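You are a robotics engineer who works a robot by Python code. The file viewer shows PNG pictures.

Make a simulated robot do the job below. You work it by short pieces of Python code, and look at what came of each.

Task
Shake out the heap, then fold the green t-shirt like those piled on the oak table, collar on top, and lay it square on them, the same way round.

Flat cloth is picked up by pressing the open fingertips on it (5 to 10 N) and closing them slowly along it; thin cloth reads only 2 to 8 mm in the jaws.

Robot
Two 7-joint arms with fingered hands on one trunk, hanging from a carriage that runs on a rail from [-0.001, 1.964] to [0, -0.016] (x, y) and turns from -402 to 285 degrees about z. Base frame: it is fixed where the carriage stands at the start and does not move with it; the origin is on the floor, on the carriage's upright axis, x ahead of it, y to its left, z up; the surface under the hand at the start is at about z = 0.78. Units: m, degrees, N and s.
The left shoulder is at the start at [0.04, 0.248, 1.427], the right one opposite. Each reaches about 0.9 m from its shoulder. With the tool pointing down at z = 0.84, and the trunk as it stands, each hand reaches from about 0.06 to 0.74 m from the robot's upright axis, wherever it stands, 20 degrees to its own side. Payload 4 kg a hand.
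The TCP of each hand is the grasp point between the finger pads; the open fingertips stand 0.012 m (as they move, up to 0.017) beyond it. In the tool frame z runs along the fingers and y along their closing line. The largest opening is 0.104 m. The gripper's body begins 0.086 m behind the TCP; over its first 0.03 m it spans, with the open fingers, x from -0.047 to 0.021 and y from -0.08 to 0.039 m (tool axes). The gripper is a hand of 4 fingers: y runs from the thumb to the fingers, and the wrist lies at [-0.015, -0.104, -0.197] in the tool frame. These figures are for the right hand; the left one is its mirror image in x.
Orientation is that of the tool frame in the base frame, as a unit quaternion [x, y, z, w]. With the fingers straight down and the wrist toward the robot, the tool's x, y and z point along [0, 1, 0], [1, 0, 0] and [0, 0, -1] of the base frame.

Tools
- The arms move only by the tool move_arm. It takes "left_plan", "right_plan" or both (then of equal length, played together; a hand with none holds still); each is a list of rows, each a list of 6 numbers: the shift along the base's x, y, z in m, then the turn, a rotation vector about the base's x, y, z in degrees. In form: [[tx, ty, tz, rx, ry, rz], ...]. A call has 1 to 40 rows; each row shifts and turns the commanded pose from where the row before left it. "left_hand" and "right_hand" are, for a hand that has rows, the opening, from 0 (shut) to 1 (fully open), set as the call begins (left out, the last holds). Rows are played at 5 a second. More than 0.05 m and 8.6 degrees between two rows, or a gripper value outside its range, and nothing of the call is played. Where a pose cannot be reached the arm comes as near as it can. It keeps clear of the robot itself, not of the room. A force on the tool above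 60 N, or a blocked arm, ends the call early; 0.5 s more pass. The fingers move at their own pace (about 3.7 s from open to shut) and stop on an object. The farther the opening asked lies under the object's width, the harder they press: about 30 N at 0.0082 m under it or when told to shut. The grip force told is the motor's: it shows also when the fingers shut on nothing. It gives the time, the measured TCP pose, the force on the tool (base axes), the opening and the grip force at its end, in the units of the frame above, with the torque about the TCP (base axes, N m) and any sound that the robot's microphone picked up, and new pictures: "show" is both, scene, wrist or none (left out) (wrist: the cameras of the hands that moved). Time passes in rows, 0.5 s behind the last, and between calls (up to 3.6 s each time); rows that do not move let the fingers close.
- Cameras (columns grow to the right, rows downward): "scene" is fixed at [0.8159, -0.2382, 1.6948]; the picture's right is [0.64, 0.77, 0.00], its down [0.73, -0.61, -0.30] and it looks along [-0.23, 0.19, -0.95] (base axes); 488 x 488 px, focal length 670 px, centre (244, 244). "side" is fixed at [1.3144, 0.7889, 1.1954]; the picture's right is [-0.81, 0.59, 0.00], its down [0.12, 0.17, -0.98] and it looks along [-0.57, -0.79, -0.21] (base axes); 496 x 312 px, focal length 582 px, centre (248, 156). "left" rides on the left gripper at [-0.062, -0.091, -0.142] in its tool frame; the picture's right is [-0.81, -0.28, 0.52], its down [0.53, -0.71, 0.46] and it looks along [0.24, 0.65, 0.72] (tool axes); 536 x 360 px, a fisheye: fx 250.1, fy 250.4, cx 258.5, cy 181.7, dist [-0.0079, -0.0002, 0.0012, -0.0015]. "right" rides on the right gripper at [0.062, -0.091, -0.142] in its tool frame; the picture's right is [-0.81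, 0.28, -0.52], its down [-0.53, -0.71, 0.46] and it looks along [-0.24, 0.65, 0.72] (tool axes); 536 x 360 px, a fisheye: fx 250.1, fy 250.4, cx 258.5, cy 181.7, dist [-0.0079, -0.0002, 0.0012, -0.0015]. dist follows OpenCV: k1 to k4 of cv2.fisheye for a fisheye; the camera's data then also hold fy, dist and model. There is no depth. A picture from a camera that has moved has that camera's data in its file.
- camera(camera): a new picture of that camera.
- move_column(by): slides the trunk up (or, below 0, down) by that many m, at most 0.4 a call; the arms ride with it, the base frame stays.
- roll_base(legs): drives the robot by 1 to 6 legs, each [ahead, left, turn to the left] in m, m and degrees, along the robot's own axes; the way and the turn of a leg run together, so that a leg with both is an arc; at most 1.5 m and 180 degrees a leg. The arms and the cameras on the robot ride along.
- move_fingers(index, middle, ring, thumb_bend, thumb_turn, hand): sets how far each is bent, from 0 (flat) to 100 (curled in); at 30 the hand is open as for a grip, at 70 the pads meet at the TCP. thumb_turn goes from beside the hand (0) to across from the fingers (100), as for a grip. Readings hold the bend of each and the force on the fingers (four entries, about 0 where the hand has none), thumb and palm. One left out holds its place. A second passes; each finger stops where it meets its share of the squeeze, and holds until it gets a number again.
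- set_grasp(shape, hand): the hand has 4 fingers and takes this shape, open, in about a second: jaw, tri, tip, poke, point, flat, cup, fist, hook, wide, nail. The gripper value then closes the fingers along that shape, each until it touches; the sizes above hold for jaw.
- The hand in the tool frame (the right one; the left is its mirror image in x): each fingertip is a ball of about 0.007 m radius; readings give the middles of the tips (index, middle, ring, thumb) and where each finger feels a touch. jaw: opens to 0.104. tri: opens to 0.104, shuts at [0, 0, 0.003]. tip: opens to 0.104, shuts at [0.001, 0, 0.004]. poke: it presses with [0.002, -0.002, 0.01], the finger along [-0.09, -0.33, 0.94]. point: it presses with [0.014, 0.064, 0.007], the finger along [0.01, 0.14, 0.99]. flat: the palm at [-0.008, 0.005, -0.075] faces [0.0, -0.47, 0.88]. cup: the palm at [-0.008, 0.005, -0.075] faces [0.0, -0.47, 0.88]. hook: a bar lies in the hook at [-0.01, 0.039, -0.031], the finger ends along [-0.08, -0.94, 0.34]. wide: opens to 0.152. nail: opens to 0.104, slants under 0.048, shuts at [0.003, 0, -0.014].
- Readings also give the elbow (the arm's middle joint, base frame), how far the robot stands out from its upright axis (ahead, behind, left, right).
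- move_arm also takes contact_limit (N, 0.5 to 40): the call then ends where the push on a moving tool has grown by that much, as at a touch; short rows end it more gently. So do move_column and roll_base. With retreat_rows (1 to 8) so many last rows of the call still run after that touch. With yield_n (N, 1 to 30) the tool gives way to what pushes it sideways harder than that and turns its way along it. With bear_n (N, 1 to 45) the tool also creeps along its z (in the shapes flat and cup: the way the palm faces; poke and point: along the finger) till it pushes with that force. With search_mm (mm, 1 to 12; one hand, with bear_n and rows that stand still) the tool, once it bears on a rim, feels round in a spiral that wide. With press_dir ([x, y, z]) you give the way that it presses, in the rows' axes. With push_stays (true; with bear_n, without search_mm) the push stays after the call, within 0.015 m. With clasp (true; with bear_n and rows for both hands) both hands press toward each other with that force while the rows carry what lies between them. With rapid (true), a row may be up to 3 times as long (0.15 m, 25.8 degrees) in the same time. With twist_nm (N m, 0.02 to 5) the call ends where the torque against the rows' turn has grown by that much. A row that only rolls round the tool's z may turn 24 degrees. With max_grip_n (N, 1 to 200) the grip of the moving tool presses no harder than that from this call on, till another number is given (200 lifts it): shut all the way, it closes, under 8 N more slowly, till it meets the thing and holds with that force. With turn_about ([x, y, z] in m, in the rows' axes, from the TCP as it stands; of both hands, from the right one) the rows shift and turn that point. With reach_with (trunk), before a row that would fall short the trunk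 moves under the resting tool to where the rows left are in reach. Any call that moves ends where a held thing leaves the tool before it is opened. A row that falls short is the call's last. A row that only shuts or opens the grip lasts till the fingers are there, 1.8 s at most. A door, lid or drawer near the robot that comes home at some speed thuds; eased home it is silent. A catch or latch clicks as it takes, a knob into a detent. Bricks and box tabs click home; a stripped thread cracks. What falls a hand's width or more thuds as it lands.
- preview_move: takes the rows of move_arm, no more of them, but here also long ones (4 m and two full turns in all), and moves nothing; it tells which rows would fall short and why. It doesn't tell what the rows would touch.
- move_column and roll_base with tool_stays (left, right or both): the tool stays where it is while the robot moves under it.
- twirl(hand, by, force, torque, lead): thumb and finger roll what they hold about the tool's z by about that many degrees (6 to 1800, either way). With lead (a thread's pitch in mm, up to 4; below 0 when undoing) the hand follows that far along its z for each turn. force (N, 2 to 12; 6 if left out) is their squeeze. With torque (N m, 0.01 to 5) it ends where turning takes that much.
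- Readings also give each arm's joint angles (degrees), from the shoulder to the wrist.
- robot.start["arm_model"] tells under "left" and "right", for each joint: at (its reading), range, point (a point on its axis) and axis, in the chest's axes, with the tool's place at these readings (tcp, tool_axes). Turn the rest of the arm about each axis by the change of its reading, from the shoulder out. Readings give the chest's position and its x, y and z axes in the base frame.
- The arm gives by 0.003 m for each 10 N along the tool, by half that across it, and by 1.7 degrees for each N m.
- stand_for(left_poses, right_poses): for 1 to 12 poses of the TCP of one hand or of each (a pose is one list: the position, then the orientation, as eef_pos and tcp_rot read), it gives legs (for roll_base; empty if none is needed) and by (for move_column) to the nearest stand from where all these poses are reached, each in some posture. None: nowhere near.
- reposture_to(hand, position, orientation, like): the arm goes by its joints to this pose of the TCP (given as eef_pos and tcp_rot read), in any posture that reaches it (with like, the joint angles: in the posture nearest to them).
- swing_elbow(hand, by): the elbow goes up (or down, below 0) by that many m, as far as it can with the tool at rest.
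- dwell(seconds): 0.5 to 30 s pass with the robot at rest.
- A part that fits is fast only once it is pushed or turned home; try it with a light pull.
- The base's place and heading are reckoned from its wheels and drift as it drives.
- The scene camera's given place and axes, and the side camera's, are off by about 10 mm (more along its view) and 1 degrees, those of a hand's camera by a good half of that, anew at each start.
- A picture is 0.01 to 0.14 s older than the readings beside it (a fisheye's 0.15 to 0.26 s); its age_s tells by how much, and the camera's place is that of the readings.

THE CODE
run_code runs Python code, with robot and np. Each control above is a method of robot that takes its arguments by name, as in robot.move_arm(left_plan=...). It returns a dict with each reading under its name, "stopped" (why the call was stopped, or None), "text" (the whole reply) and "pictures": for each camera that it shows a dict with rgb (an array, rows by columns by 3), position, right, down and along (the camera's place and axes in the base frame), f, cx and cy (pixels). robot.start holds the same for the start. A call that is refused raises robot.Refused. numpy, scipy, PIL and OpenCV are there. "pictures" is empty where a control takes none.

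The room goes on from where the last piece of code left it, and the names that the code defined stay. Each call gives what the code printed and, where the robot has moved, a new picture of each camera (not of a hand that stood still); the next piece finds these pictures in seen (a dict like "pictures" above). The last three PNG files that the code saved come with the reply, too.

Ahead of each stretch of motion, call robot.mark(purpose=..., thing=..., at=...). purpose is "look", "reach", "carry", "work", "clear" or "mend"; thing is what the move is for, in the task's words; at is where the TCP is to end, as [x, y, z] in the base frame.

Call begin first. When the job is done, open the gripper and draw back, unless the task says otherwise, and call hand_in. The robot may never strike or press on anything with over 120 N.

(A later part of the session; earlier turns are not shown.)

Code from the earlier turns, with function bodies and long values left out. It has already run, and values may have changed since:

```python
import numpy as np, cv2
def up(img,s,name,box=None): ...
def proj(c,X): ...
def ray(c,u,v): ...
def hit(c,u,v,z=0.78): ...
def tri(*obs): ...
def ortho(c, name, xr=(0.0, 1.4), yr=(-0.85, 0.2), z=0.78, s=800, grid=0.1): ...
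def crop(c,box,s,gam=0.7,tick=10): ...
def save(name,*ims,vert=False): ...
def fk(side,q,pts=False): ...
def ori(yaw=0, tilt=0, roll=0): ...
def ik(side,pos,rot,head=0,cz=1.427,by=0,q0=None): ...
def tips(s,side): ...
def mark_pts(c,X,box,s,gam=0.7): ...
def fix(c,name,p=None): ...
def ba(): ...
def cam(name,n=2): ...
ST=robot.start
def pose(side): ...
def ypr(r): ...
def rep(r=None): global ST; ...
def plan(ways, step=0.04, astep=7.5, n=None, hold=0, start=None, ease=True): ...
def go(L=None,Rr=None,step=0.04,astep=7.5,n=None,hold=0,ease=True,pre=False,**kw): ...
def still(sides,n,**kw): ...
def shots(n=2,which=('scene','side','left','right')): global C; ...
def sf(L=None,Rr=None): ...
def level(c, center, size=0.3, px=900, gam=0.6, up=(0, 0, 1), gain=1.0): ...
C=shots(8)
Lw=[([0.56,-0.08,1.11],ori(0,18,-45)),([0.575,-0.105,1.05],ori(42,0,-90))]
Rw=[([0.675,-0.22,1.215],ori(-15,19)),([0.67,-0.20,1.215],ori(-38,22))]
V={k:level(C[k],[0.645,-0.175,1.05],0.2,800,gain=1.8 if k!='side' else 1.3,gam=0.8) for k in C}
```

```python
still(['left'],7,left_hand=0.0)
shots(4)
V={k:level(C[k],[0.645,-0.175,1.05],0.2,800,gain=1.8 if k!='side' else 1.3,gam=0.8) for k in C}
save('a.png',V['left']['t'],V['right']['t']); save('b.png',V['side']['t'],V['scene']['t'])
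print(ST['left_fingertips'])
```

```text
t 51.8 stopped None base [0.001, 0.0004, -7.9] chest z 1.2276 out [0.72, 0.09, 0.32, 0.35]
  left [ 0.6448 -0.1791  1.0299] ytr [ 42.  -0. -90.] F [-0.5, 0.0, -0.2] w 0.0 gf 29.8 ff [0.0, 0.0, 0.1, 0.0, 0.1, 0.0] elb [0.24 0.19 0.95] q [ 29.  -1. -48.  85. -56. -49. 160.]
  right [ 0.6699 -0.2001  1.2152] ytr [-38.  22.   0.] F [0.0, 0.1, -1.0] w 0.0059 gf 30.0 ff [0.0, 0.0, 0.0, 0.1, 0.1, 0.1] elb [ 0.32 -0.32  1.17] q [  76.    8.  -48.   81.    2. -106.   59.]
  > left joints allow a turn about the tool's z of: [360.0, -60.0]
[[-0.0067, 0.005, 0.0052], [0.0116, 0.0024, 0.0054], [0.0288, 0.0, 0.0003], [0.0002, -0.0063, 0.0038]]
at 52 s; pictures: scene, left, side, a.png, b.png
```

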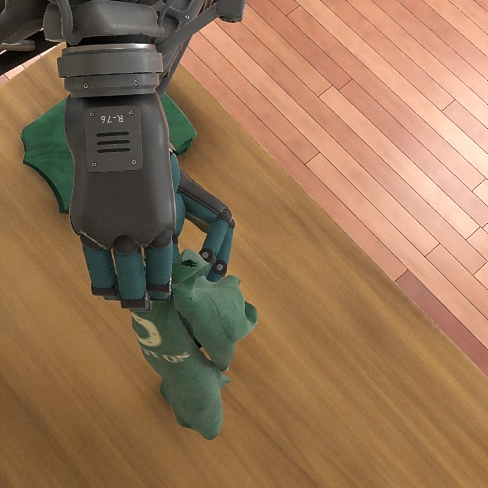

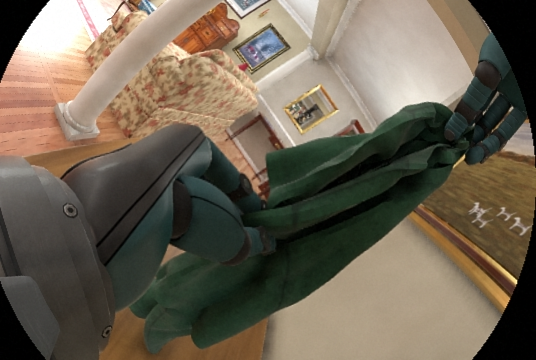

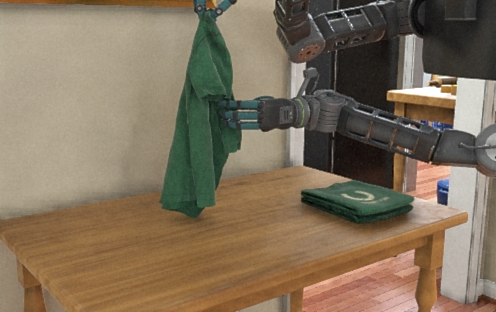

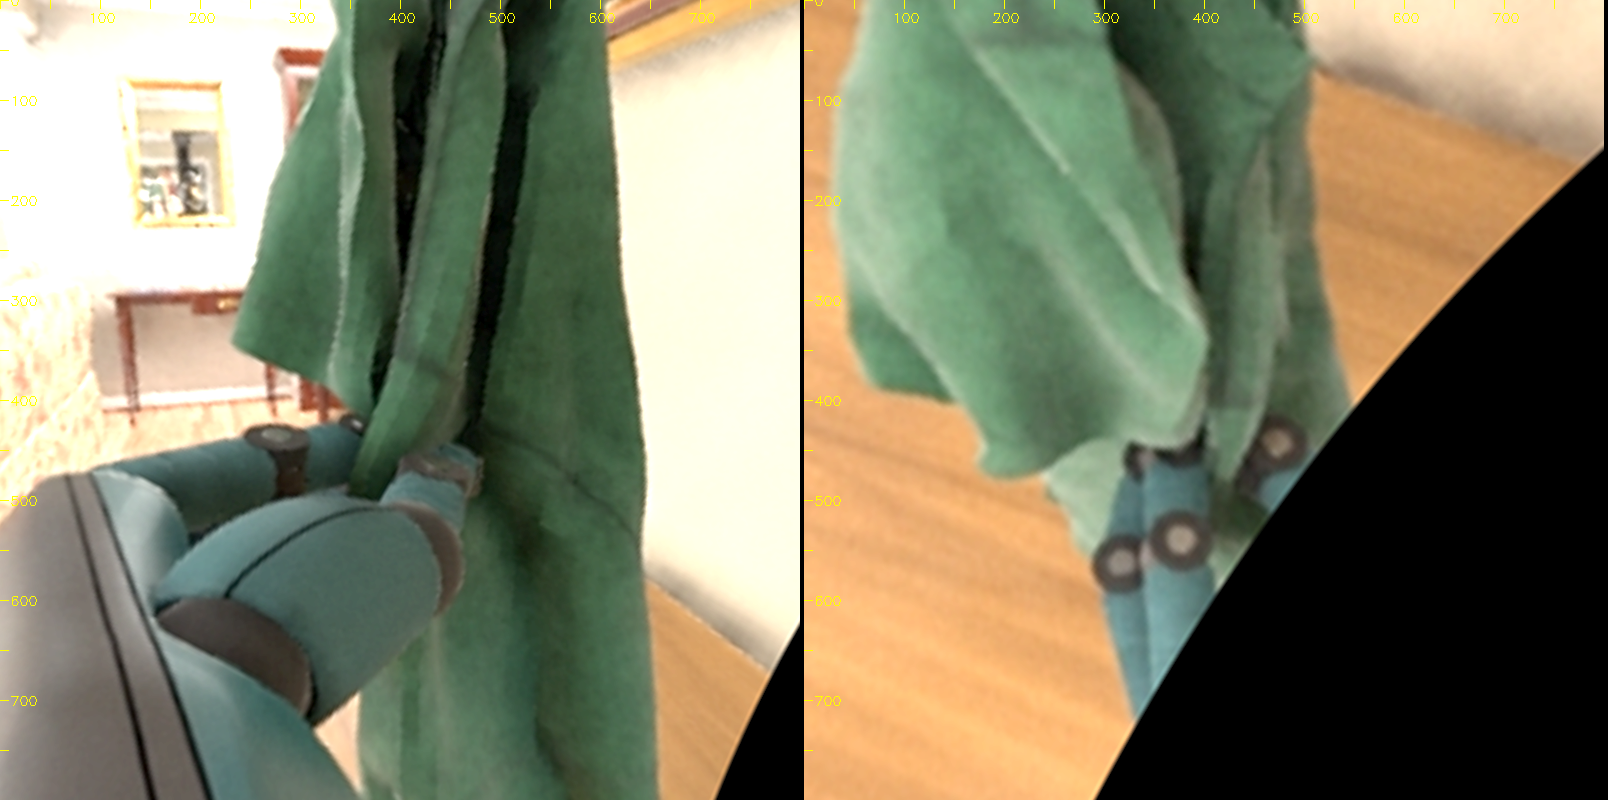

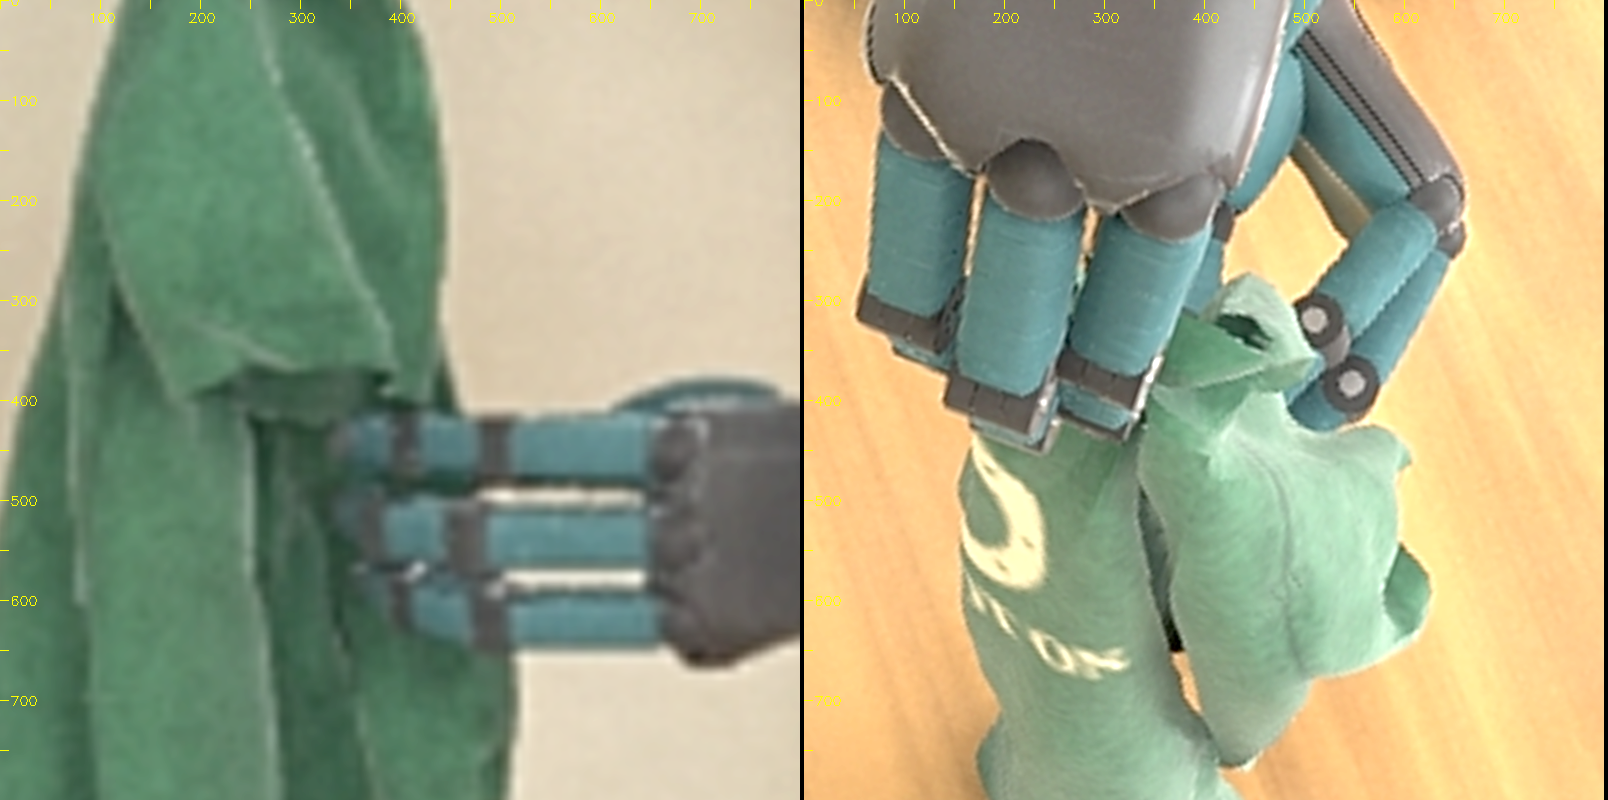

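```python
robot.mark(purpose='work',thing='green t-shirt, open it between the hands',at=[0.64,-0.075,1.16])
Lw=[([0.625,-0.125,1.08],ori(22,4,-65)),([0.64,-0.075,1.16],ori(-5,10,-35))]
Rw=[([0.668,-0.215,1.22],ori(-32,22)),([0.66,-0.245,1.225],ori(-22,22))]
go(L=Lw,Rr=Rw,step=0.025,hold=2)
shots(3)
V={k:level(C[k],[0.65,-0.16,1.06],0.5,800,gain=1.6 if k!='side' else 1.3,gam=0.8) for k in C}
save('a.png',V['left']['t'],V['right']['t']); save('b.png',V['side']['t'])
```

```text
t 54.6 stopped None base [0.001, 0.0004, -7.9] chest z 1.2276 out [0.72, 0.09, 0.47, 0.42]
  left [ 0.6399 -0.0756  1.1603] ytr [ -5.  10. -35.] F [-0.2, -2.6, 0.2] w 0.0 gf 30.0 ff [0.0, 0.0, 0.0, 0.1, 0.1, 0.1] elb [0.37 0.34 1.13] q [ 68.  29. -52.  99.  46. -67.  70.]
  right [ 0.6602 -0.2446  1.2251] ytr [-22.  22.  -0.] F [-0.4, 2.5, -1.2] w 0.0059 gf 30.0 ff [0.0, 0.0, 0.0, 0.0, 0.0, 0.0] elb [ 0.29 -0.38  1.15] q [ 71.  19. -41.  92.  14. -97.  46.]
  > left joints allow a turn about the tool's z of: [150.0, -140.0] | right joints allow a turn about the tool's z of: [40.0, -130.0]
at 56 s; pictures: scene, right, left, side, a.png, b.png
```

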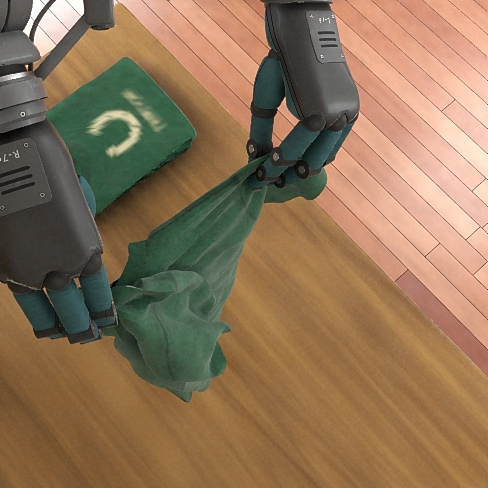

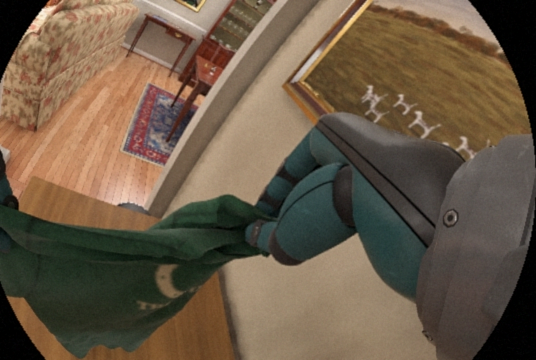

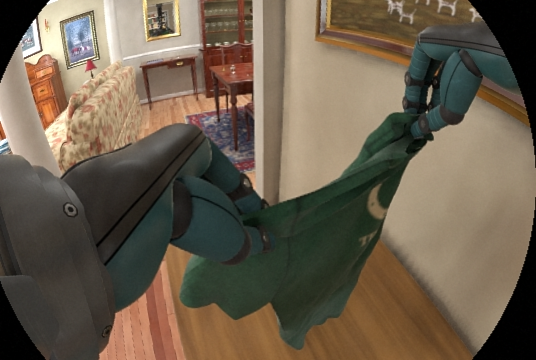

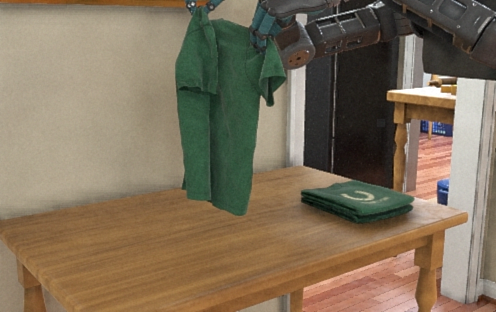

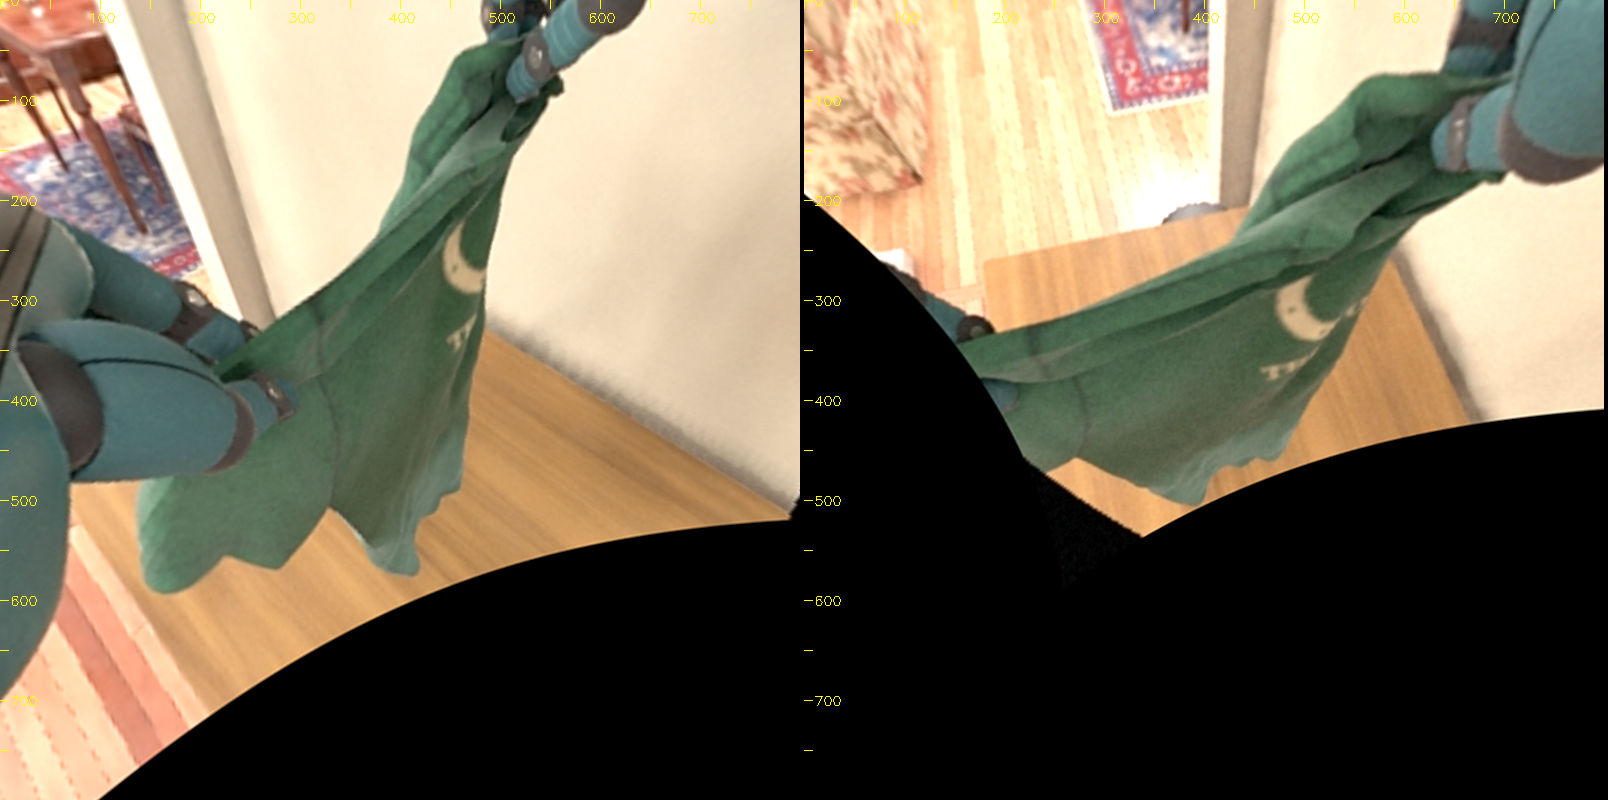

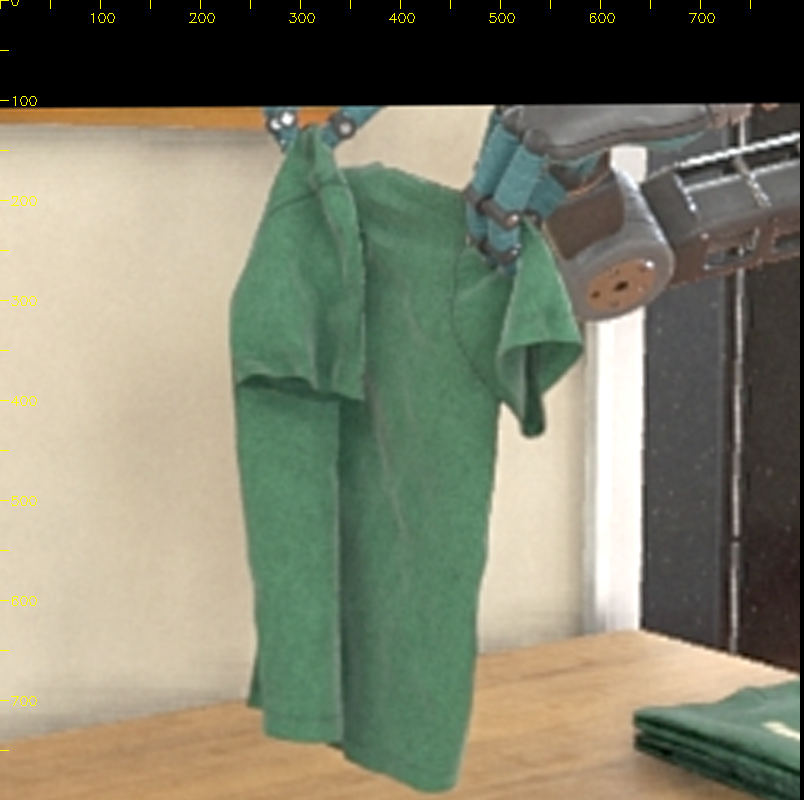

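```python
robot.mark(purpose='reach',thing='green t-shirt, first shoulder at the sleeve',at=[0.56,-0.25,1.03])
go(L=[([0.665,-0.095,1.28],ori(-22,15,0))],Rr=[([0.66,-0.225,1.185],ori(-15,20,10))],step=0.03)
still(['right'],4,right_hand=0.5)
Lw=[([0.675,-0.10,1.315],ori(-30,17,0)),([0.68,-0.10,1.33],ori(-35,18,0))]
Rw=[([0.625,-0.285,1.17],ori(-22,15,35)),([0.56,-0.26,1.04],ori(-42,0,90))]
go(L=Lw,Rr=Rw,pre=True)
shots(2)
V={k:level(C[k],[0.65,-0.16,1.06],0.6,800,gain=1.6 if k!='side' else 1.3,gam=0.8) for k in C}
save('a.png',V['left']['t'],V['right']['t'])
```

```text
t 57.1 stopped None base [0.001, 0.0004, -7.9] chest z 1.2282 out [0.72, 0.09, 0.38, 0.43]
  left [ 0.6646 -0.0945  1.2804] ytr [-22.  15.   0.] F [-0.5, -1.2, -1.9] w 0.0 gf 29.9 ff [0.0, 0.0, 0.0, 0.1, 0.1, 0.0] elb [0.4  0.25 1.26] q [ 94.  14. -59.  76.  50. -83.  40.]
  right [ 0.6599 -0.2239  1.1853] ytr [-15.  20.  10.] F [0.3, 1.4, 1.4] w 0.0059 gf 30.3 ff [0.0, 0.1, 0.1, 0.0, 0.1, 0.0] elb [ 0.27 -0.4   1.11] q [ 62.  22. -36.  97.  22. -86.  45.]
  > left joints allow a turn about the tool's z of: [80.0, -80.0] | right joints allow a turn about the tool's z of: [130.0, -140.0]
t 58.9 stopped None base [0.001, 0.0004, -7.9] chest z 1.2282 out [0.74, 0.09, 0.38, 0.43]
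  left [ 0.6646 -0.0942  1.2804] ytr [-22.  15.  -0.] F [-0.3, 0.4, -0.4] w 0.0 gf 30.3 ff [0.0, 0.0, 0.0, 0.1, 0.1, 0.0] elb [0.4  0.25 1.26] q [ 94.  14. -59.  76.  50. -83.  40.]
  right [ 0.6598 -0.2249  1.1849] ytr [-15.  20.  10.] F [0.6, -0.3, -0.2] w 0.0521 gf 0.1 ff [0.1, 0.0, 0.0, 0.0, 0.1, 0.0] elb [ 0.27 -0.4   1.11] q [ 62.  22. -36.  97.  22. -86.  45.]
  > right joints allow a turn about the tool's z of: [130.0, -140.0]
every row is in reach
left fingertips at the last pose, as now bent (base frame): [[0.682, -0.11, 1.326], [0.69, -0.093, 1.326], [0.697, -0.077, 1.33], [0.677, -0.098, 1.325]]
right fingertips at the last pose, as now bent (base frame): [[0.587, -0.28, 1.046], [0.588, -0.28, 1.029], [0.586, -0.283, 1.013], [0.537, -0.235, 1.04]]
at 60 s; pictures: scene, right, left, side, a.png
```

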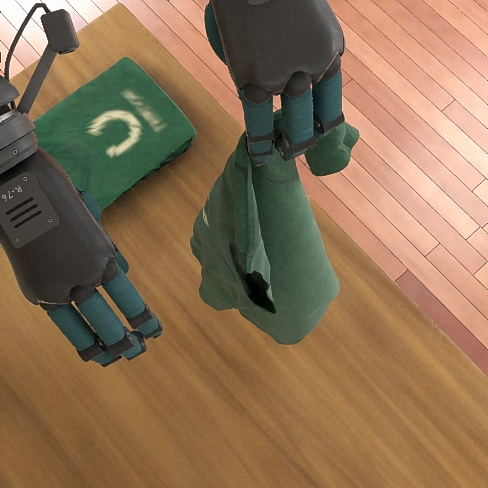

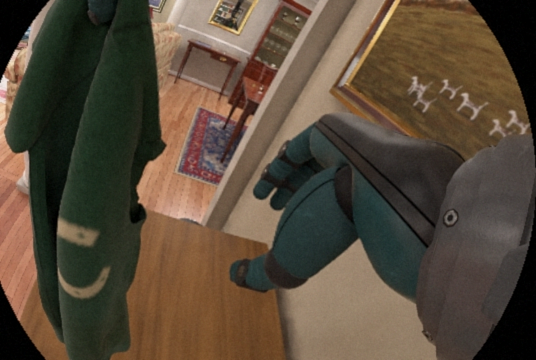

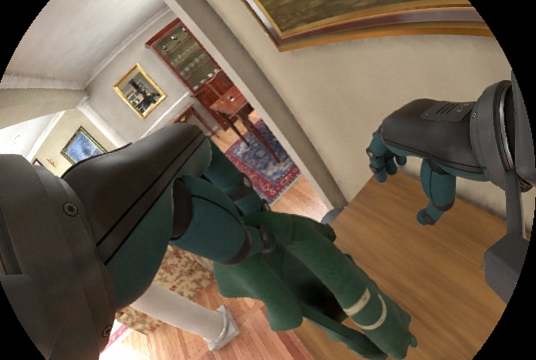

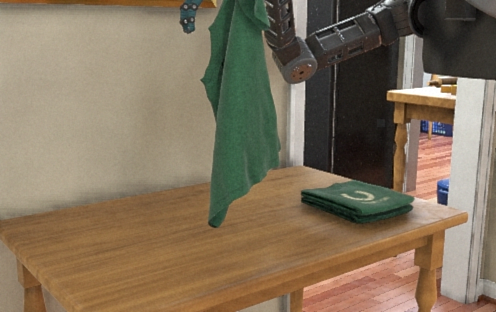

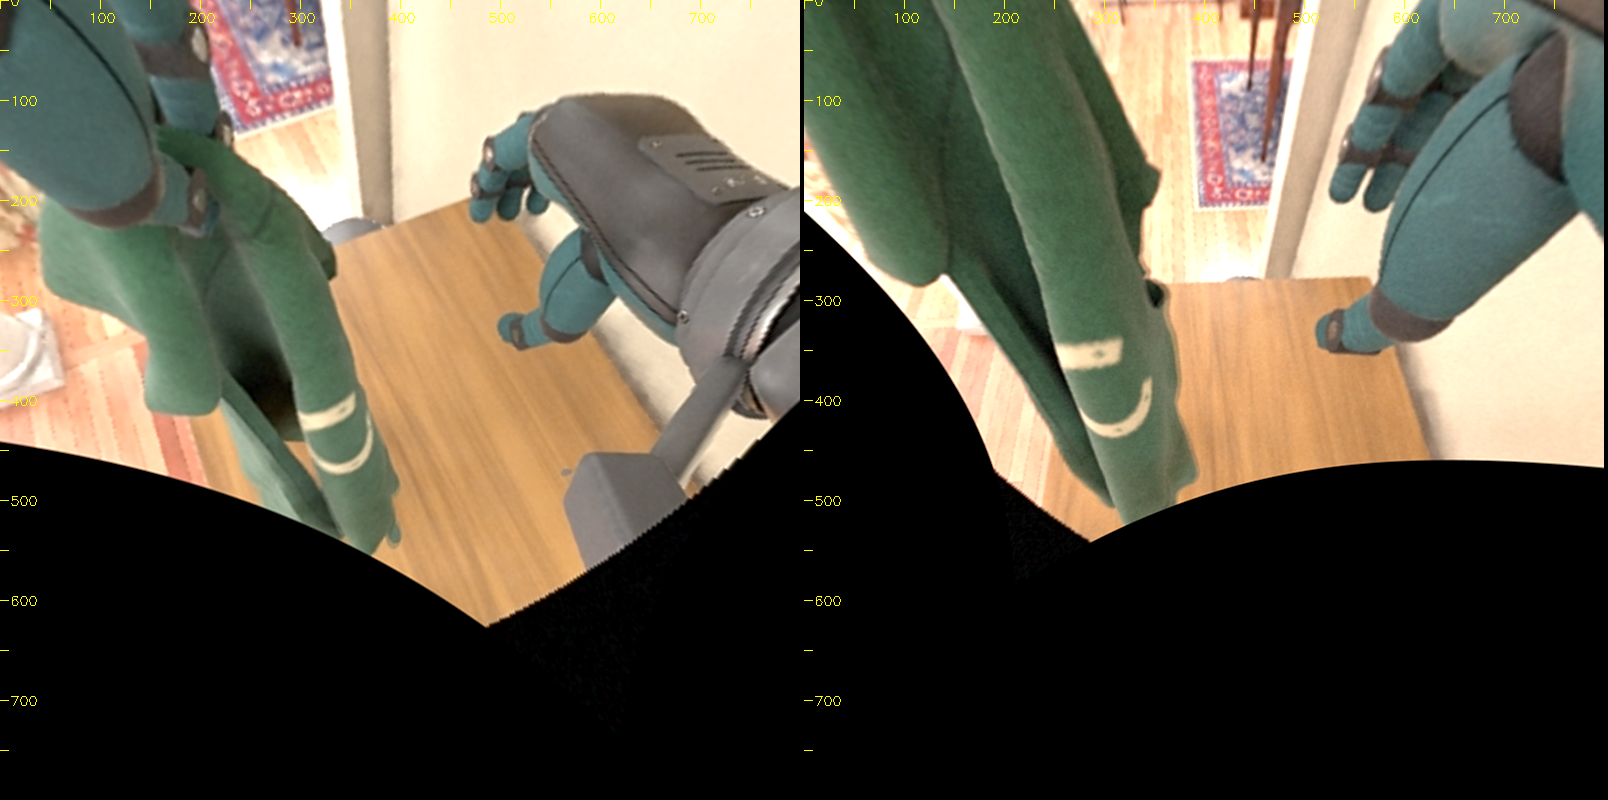

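```python
Lw=[([0.655,-0.085,1.31],ori(-42,18,0)),([0.645,-0.08,1.325],ori(-60,20,0))]
Rw=[([0.63,-0.25,1.13],ori(-20,12,48)),([0.60,-0.235,1.04],ori(-25,0,90))]
go(L=Lw,Rr=Rw,pre=True)
go(L=Lw,Rr=Rw,step=0.03,astep=7,hold=4,right_hand=0.42)
shots(4)
V={k:level(C[k],[0.65,-0.12,1.05],0.36,800,gain=1.8 if k!='side' else 1.3,gam=0.8) for k in C}
save('a.png',V['left']['t'],V['right']['t']); save('b.png',V['side']['t'],V['scene']['t'])
```

```text
every row is in reach
left fingertips at the last pose, as now bent (base frame): [[0.643, -0.089, 1.322], [0.657, -0.078, 1.321], [0.67, -0.066, 1.325], [0.644, -0.077, 1.32]]
right fingertips at the last pose, as now bent (base frame): [[0.632, -0.246, 1.046], [0.632, -0.246, 1.029], [0.631, -0.25, 1.013], [0.571, -0.218, 1.04]]
t 66.9 stopped None base [0.001, 0.0004, -7.9] chest z 1.2278 out [0.7, 0.09, 0.41, 0.39]
  left [ 0.6456 -0.0801  1.3245] ytr [-60.  20.   0.] F [-0.3, 0.2, -0.7] w 0.0 gf 30.4 ff [0.0, 0.1, 0.0, 0.0, 0.0, 0.0] elb [0.4  0.28 1.25] q [ 90.  18. -46.  72.  78. -74.  -4.]
  right [ 0.6004 -0.2352  1.0398] ytr [-25.   0.  90.] F [1.3, 0.3, -0.5] w 0.0425 gf 0.1 ff [0.1, 0.0, 0.0, 0.1, 0.0, 0.0] elb [ 0.08 -0.34  0.92] q [ 11.  14.  -2. 101.  74. -37.  37.]
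  > left joints allow a turn about the tool's z of: [50.0, -130.0] | right joints allow a turn about the tool's z of: [160.0, -170.0]
at 68 s; pictures: scene, right, left, side, a.png, b.png
```

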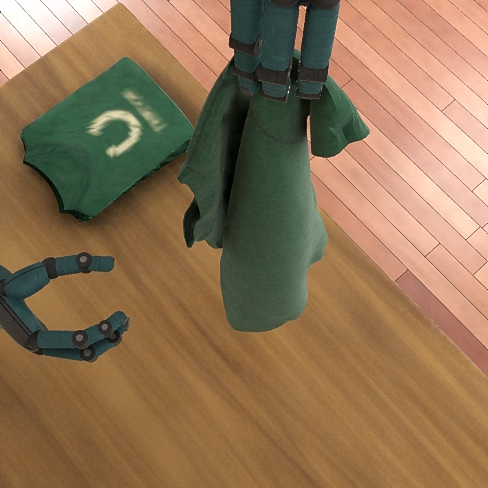

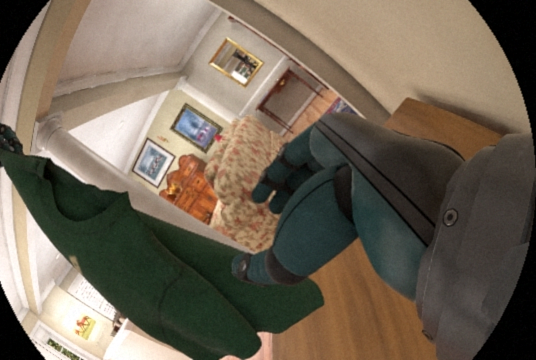

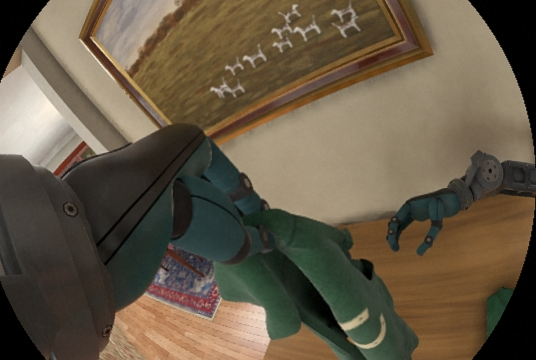

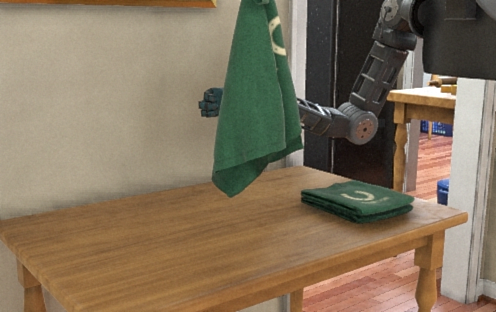

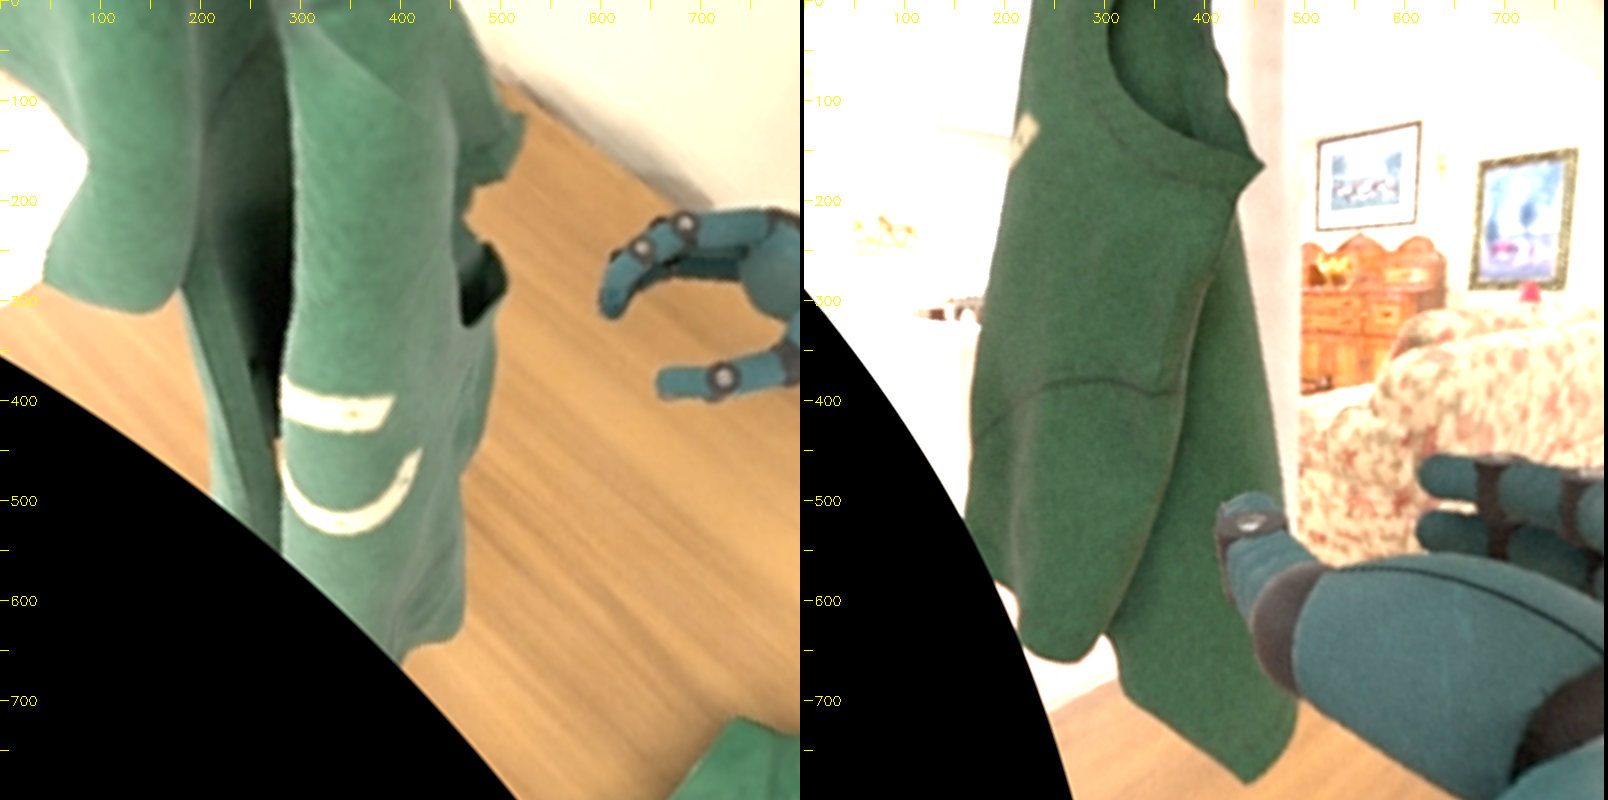

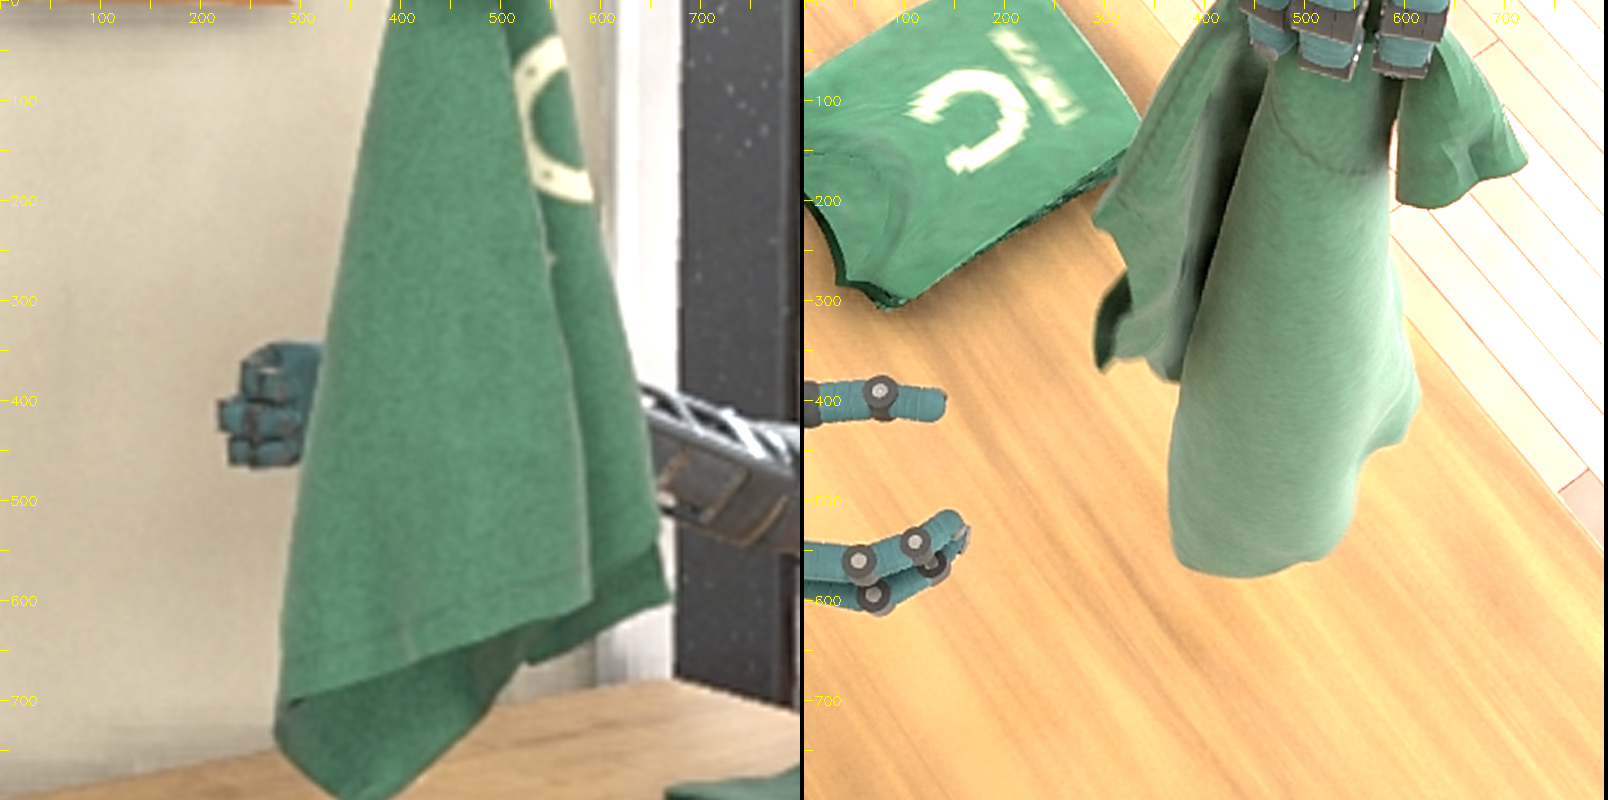

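```python
print('collar low',tri((V['right'],460,165),(V['scene'],297,368)),tri((V['right'],460,165),(V['left'],490,242)))
def epi(ca,uv,cb,ds,im,col):
    d=ray(ca,*uv)
    for t in ds:
        X=ca['position']+d*t; p=proj(cb,X); cv2.circle(im,(int(p[0]),int(p[1])),2,col,-1)
        if abs(t*50-round(t*50))<1e-6: cv2.putText(im,'%.2f'%t,(int(p[0])+3,int(p[1])-3),0,0.35,col,1)
iml=V['left']['t'].copy(); ims=V['scene']['t'].copy()
for uv,col in [((460,165),(255,0,0)),((380,392),(0,0,255)),((366,470),(255,0,255)),((300,635),(0,0,0))]:
    epi(V['right'],uv,V['left'],np.arange(0.18,0.34,0.01),iml,col); epi(V['right'],uv,V['scene'],np.arange(0.18,0.34,0.01),ims,col)
    print(uv,[ (t,(V['right']['position']+ray(V['right'],*uv)*t).round(3)) for t in (0.24,0.26,0.28)])
save('a.png',cv2.resize(iml[100:750,300:700],None,fx=1.7,fy=1.7),cv2.resize(ims[100:600,150:550],None,fx=2,fy=2))
```

```text
collar low (array([ 0.6401, -0.1621,  1.1443]), [array([-1.5, -0.5]), array([-0.2,  1.5])]) (array([ 0.6421, -0.1594,  1.1438]), [array([-3.4,  2.6]), array([ 0.7, -4.2])])
(460, 165) [(0.24, array([ 0.634, -0.168,  1.143])), (0.26, array([ 0.649, -0.155,  1.146])), (0.28, array([ 0.663, -0.142,  1.149]))]
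(380, 392) [(0.24, array([ 0.614, -0.148,  1.061])), (0.26, array([ 0.627, -0.133,  1.058])), (0.28, array([ 0.64 , -0.118,  1.055]))]
(366, 470) [(0.24, array([ 0.605, -0.15 ,  1.033])), (0.26, array([ 0.617, -0.135,  1.027])), (0.28, array([ 0.63 , -0.12 ,  1.021]))]
(300, 635) [(0.24, array([ 0.572, -0.153,  0.981])), (0.26, array([ 0.581, -0.139,  0.97 ])), (0.28, array([ 0.591, -0.124,  0.96 ]))]
at 68 s; pictures: a.png
```

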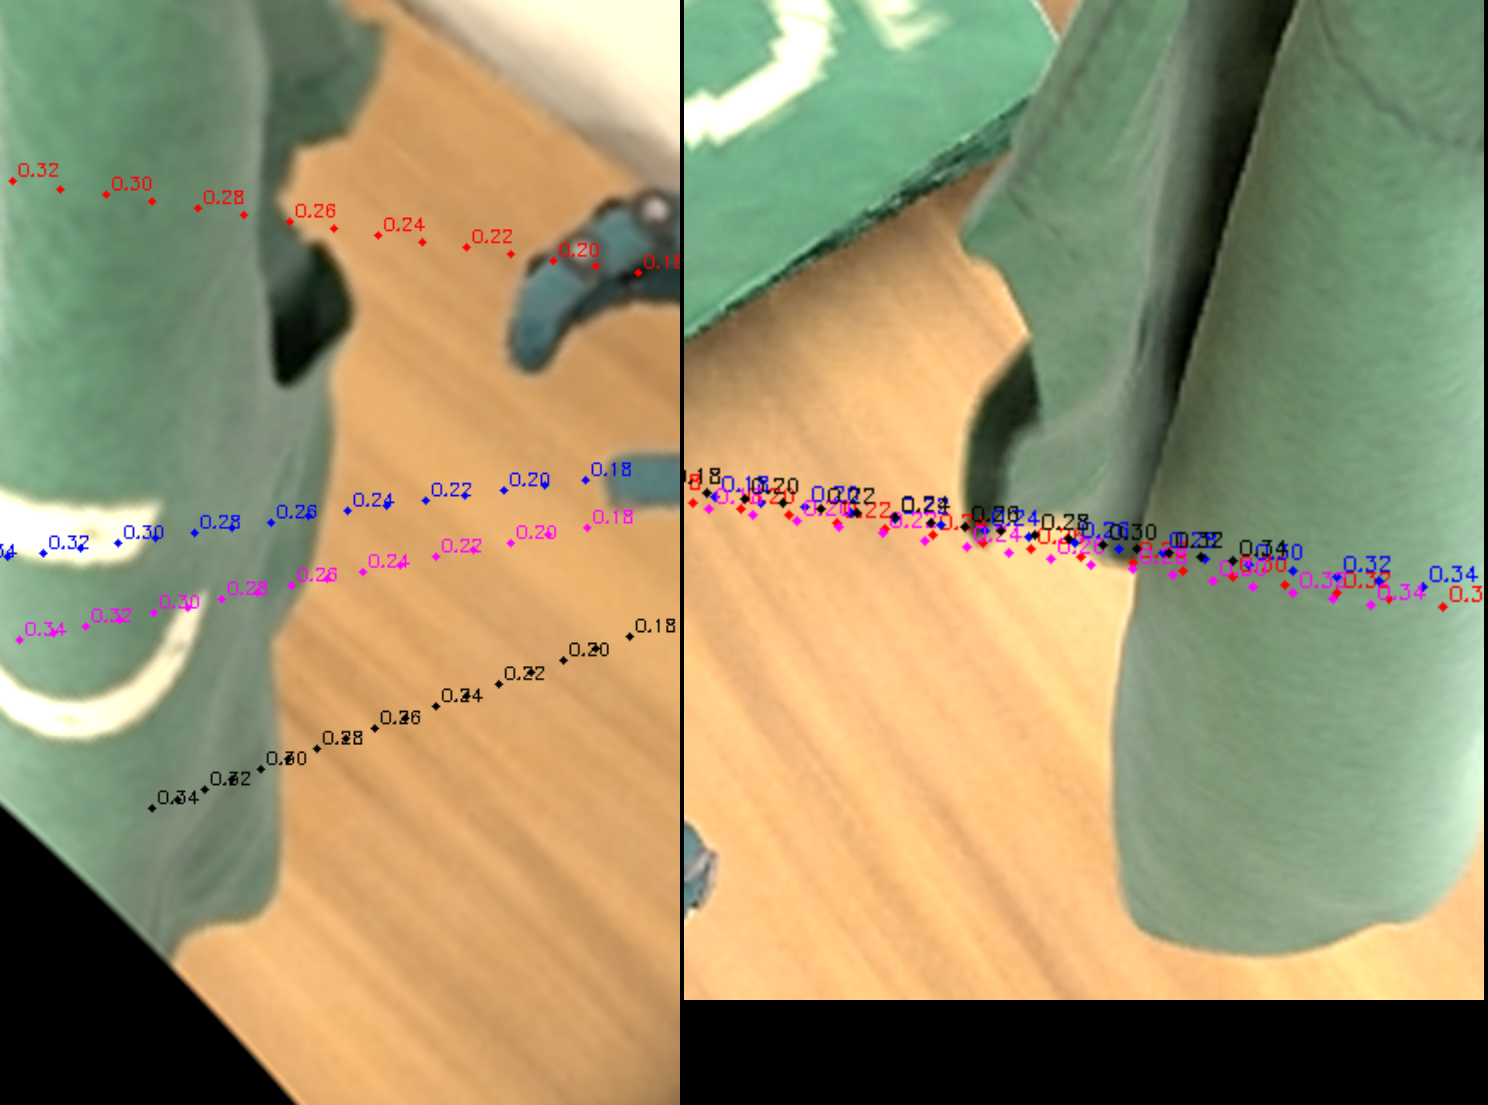

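```python
robot.mark(purpose='reach',thing='green t-shirt, first shoulder at the sleeve',at=[0.608,-0.118,1.027])
Rw=[([0.622,-0.20,1.031],ori(-2,0,90)),([0.622,-0.158,1.027],ori(12,0,90))]
go(Rr=Rw,pre=True)
go(Rr=Rw,step=0.02,hold=1)
shots(4)
V={k:level(C[k],[0.62,-0.135,1.04],0.22,800,gain=1.8 if k!='side' else 1.3,gam=0.8) for k in C}
save('a.png',V['left']['t'],V['right']['t']); save('b.png',V['side']['t'],V['scene']['t'])
```

```text
every row is in reach
right fingertips at the last pose, as now bent (base frame): [[0.649, -0.148, 1.033], [0.649, -0.148, 1.016], [0.651, -0.152, 1.0], [0.592, -0.161, 1.027]]
t 70.0 stopped None base [0.001, 0.0004, -8.0] chest z 1.2284 out [0.71, 0.09, 0.41, 0.37]
  left [ 0.6456 -0.0804  1.3247] ytr [-60.  20.   0.] F [-0.1, 0.1, -0.9] w 0.0 gf 29.8 ff [0.0, 0.0, 0.0, 0.0, 0.0, 0.0] elb [0.4  0.28 1.25] q [ 90.  18. -46.  72.  78. -74.  -4.]
  right [ 0.6225 -0.1582  1.0277] ytr [12. -0. 90.] F [1.0, 0.1, -0.5] w 0.0425 gf 0.0 ff [0.1, 0.0, 0.0, 0.0, 0.0, 0.0] elb [ 0.21 -0.34  0.99] q [ 37.  12. -12.  63. 104. -69.   9.]
  > right joints allow a turn about the tool's z of: [100.0, -40.0]
at 70 s; pictures: scene, right, side, a.png, b.png
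```

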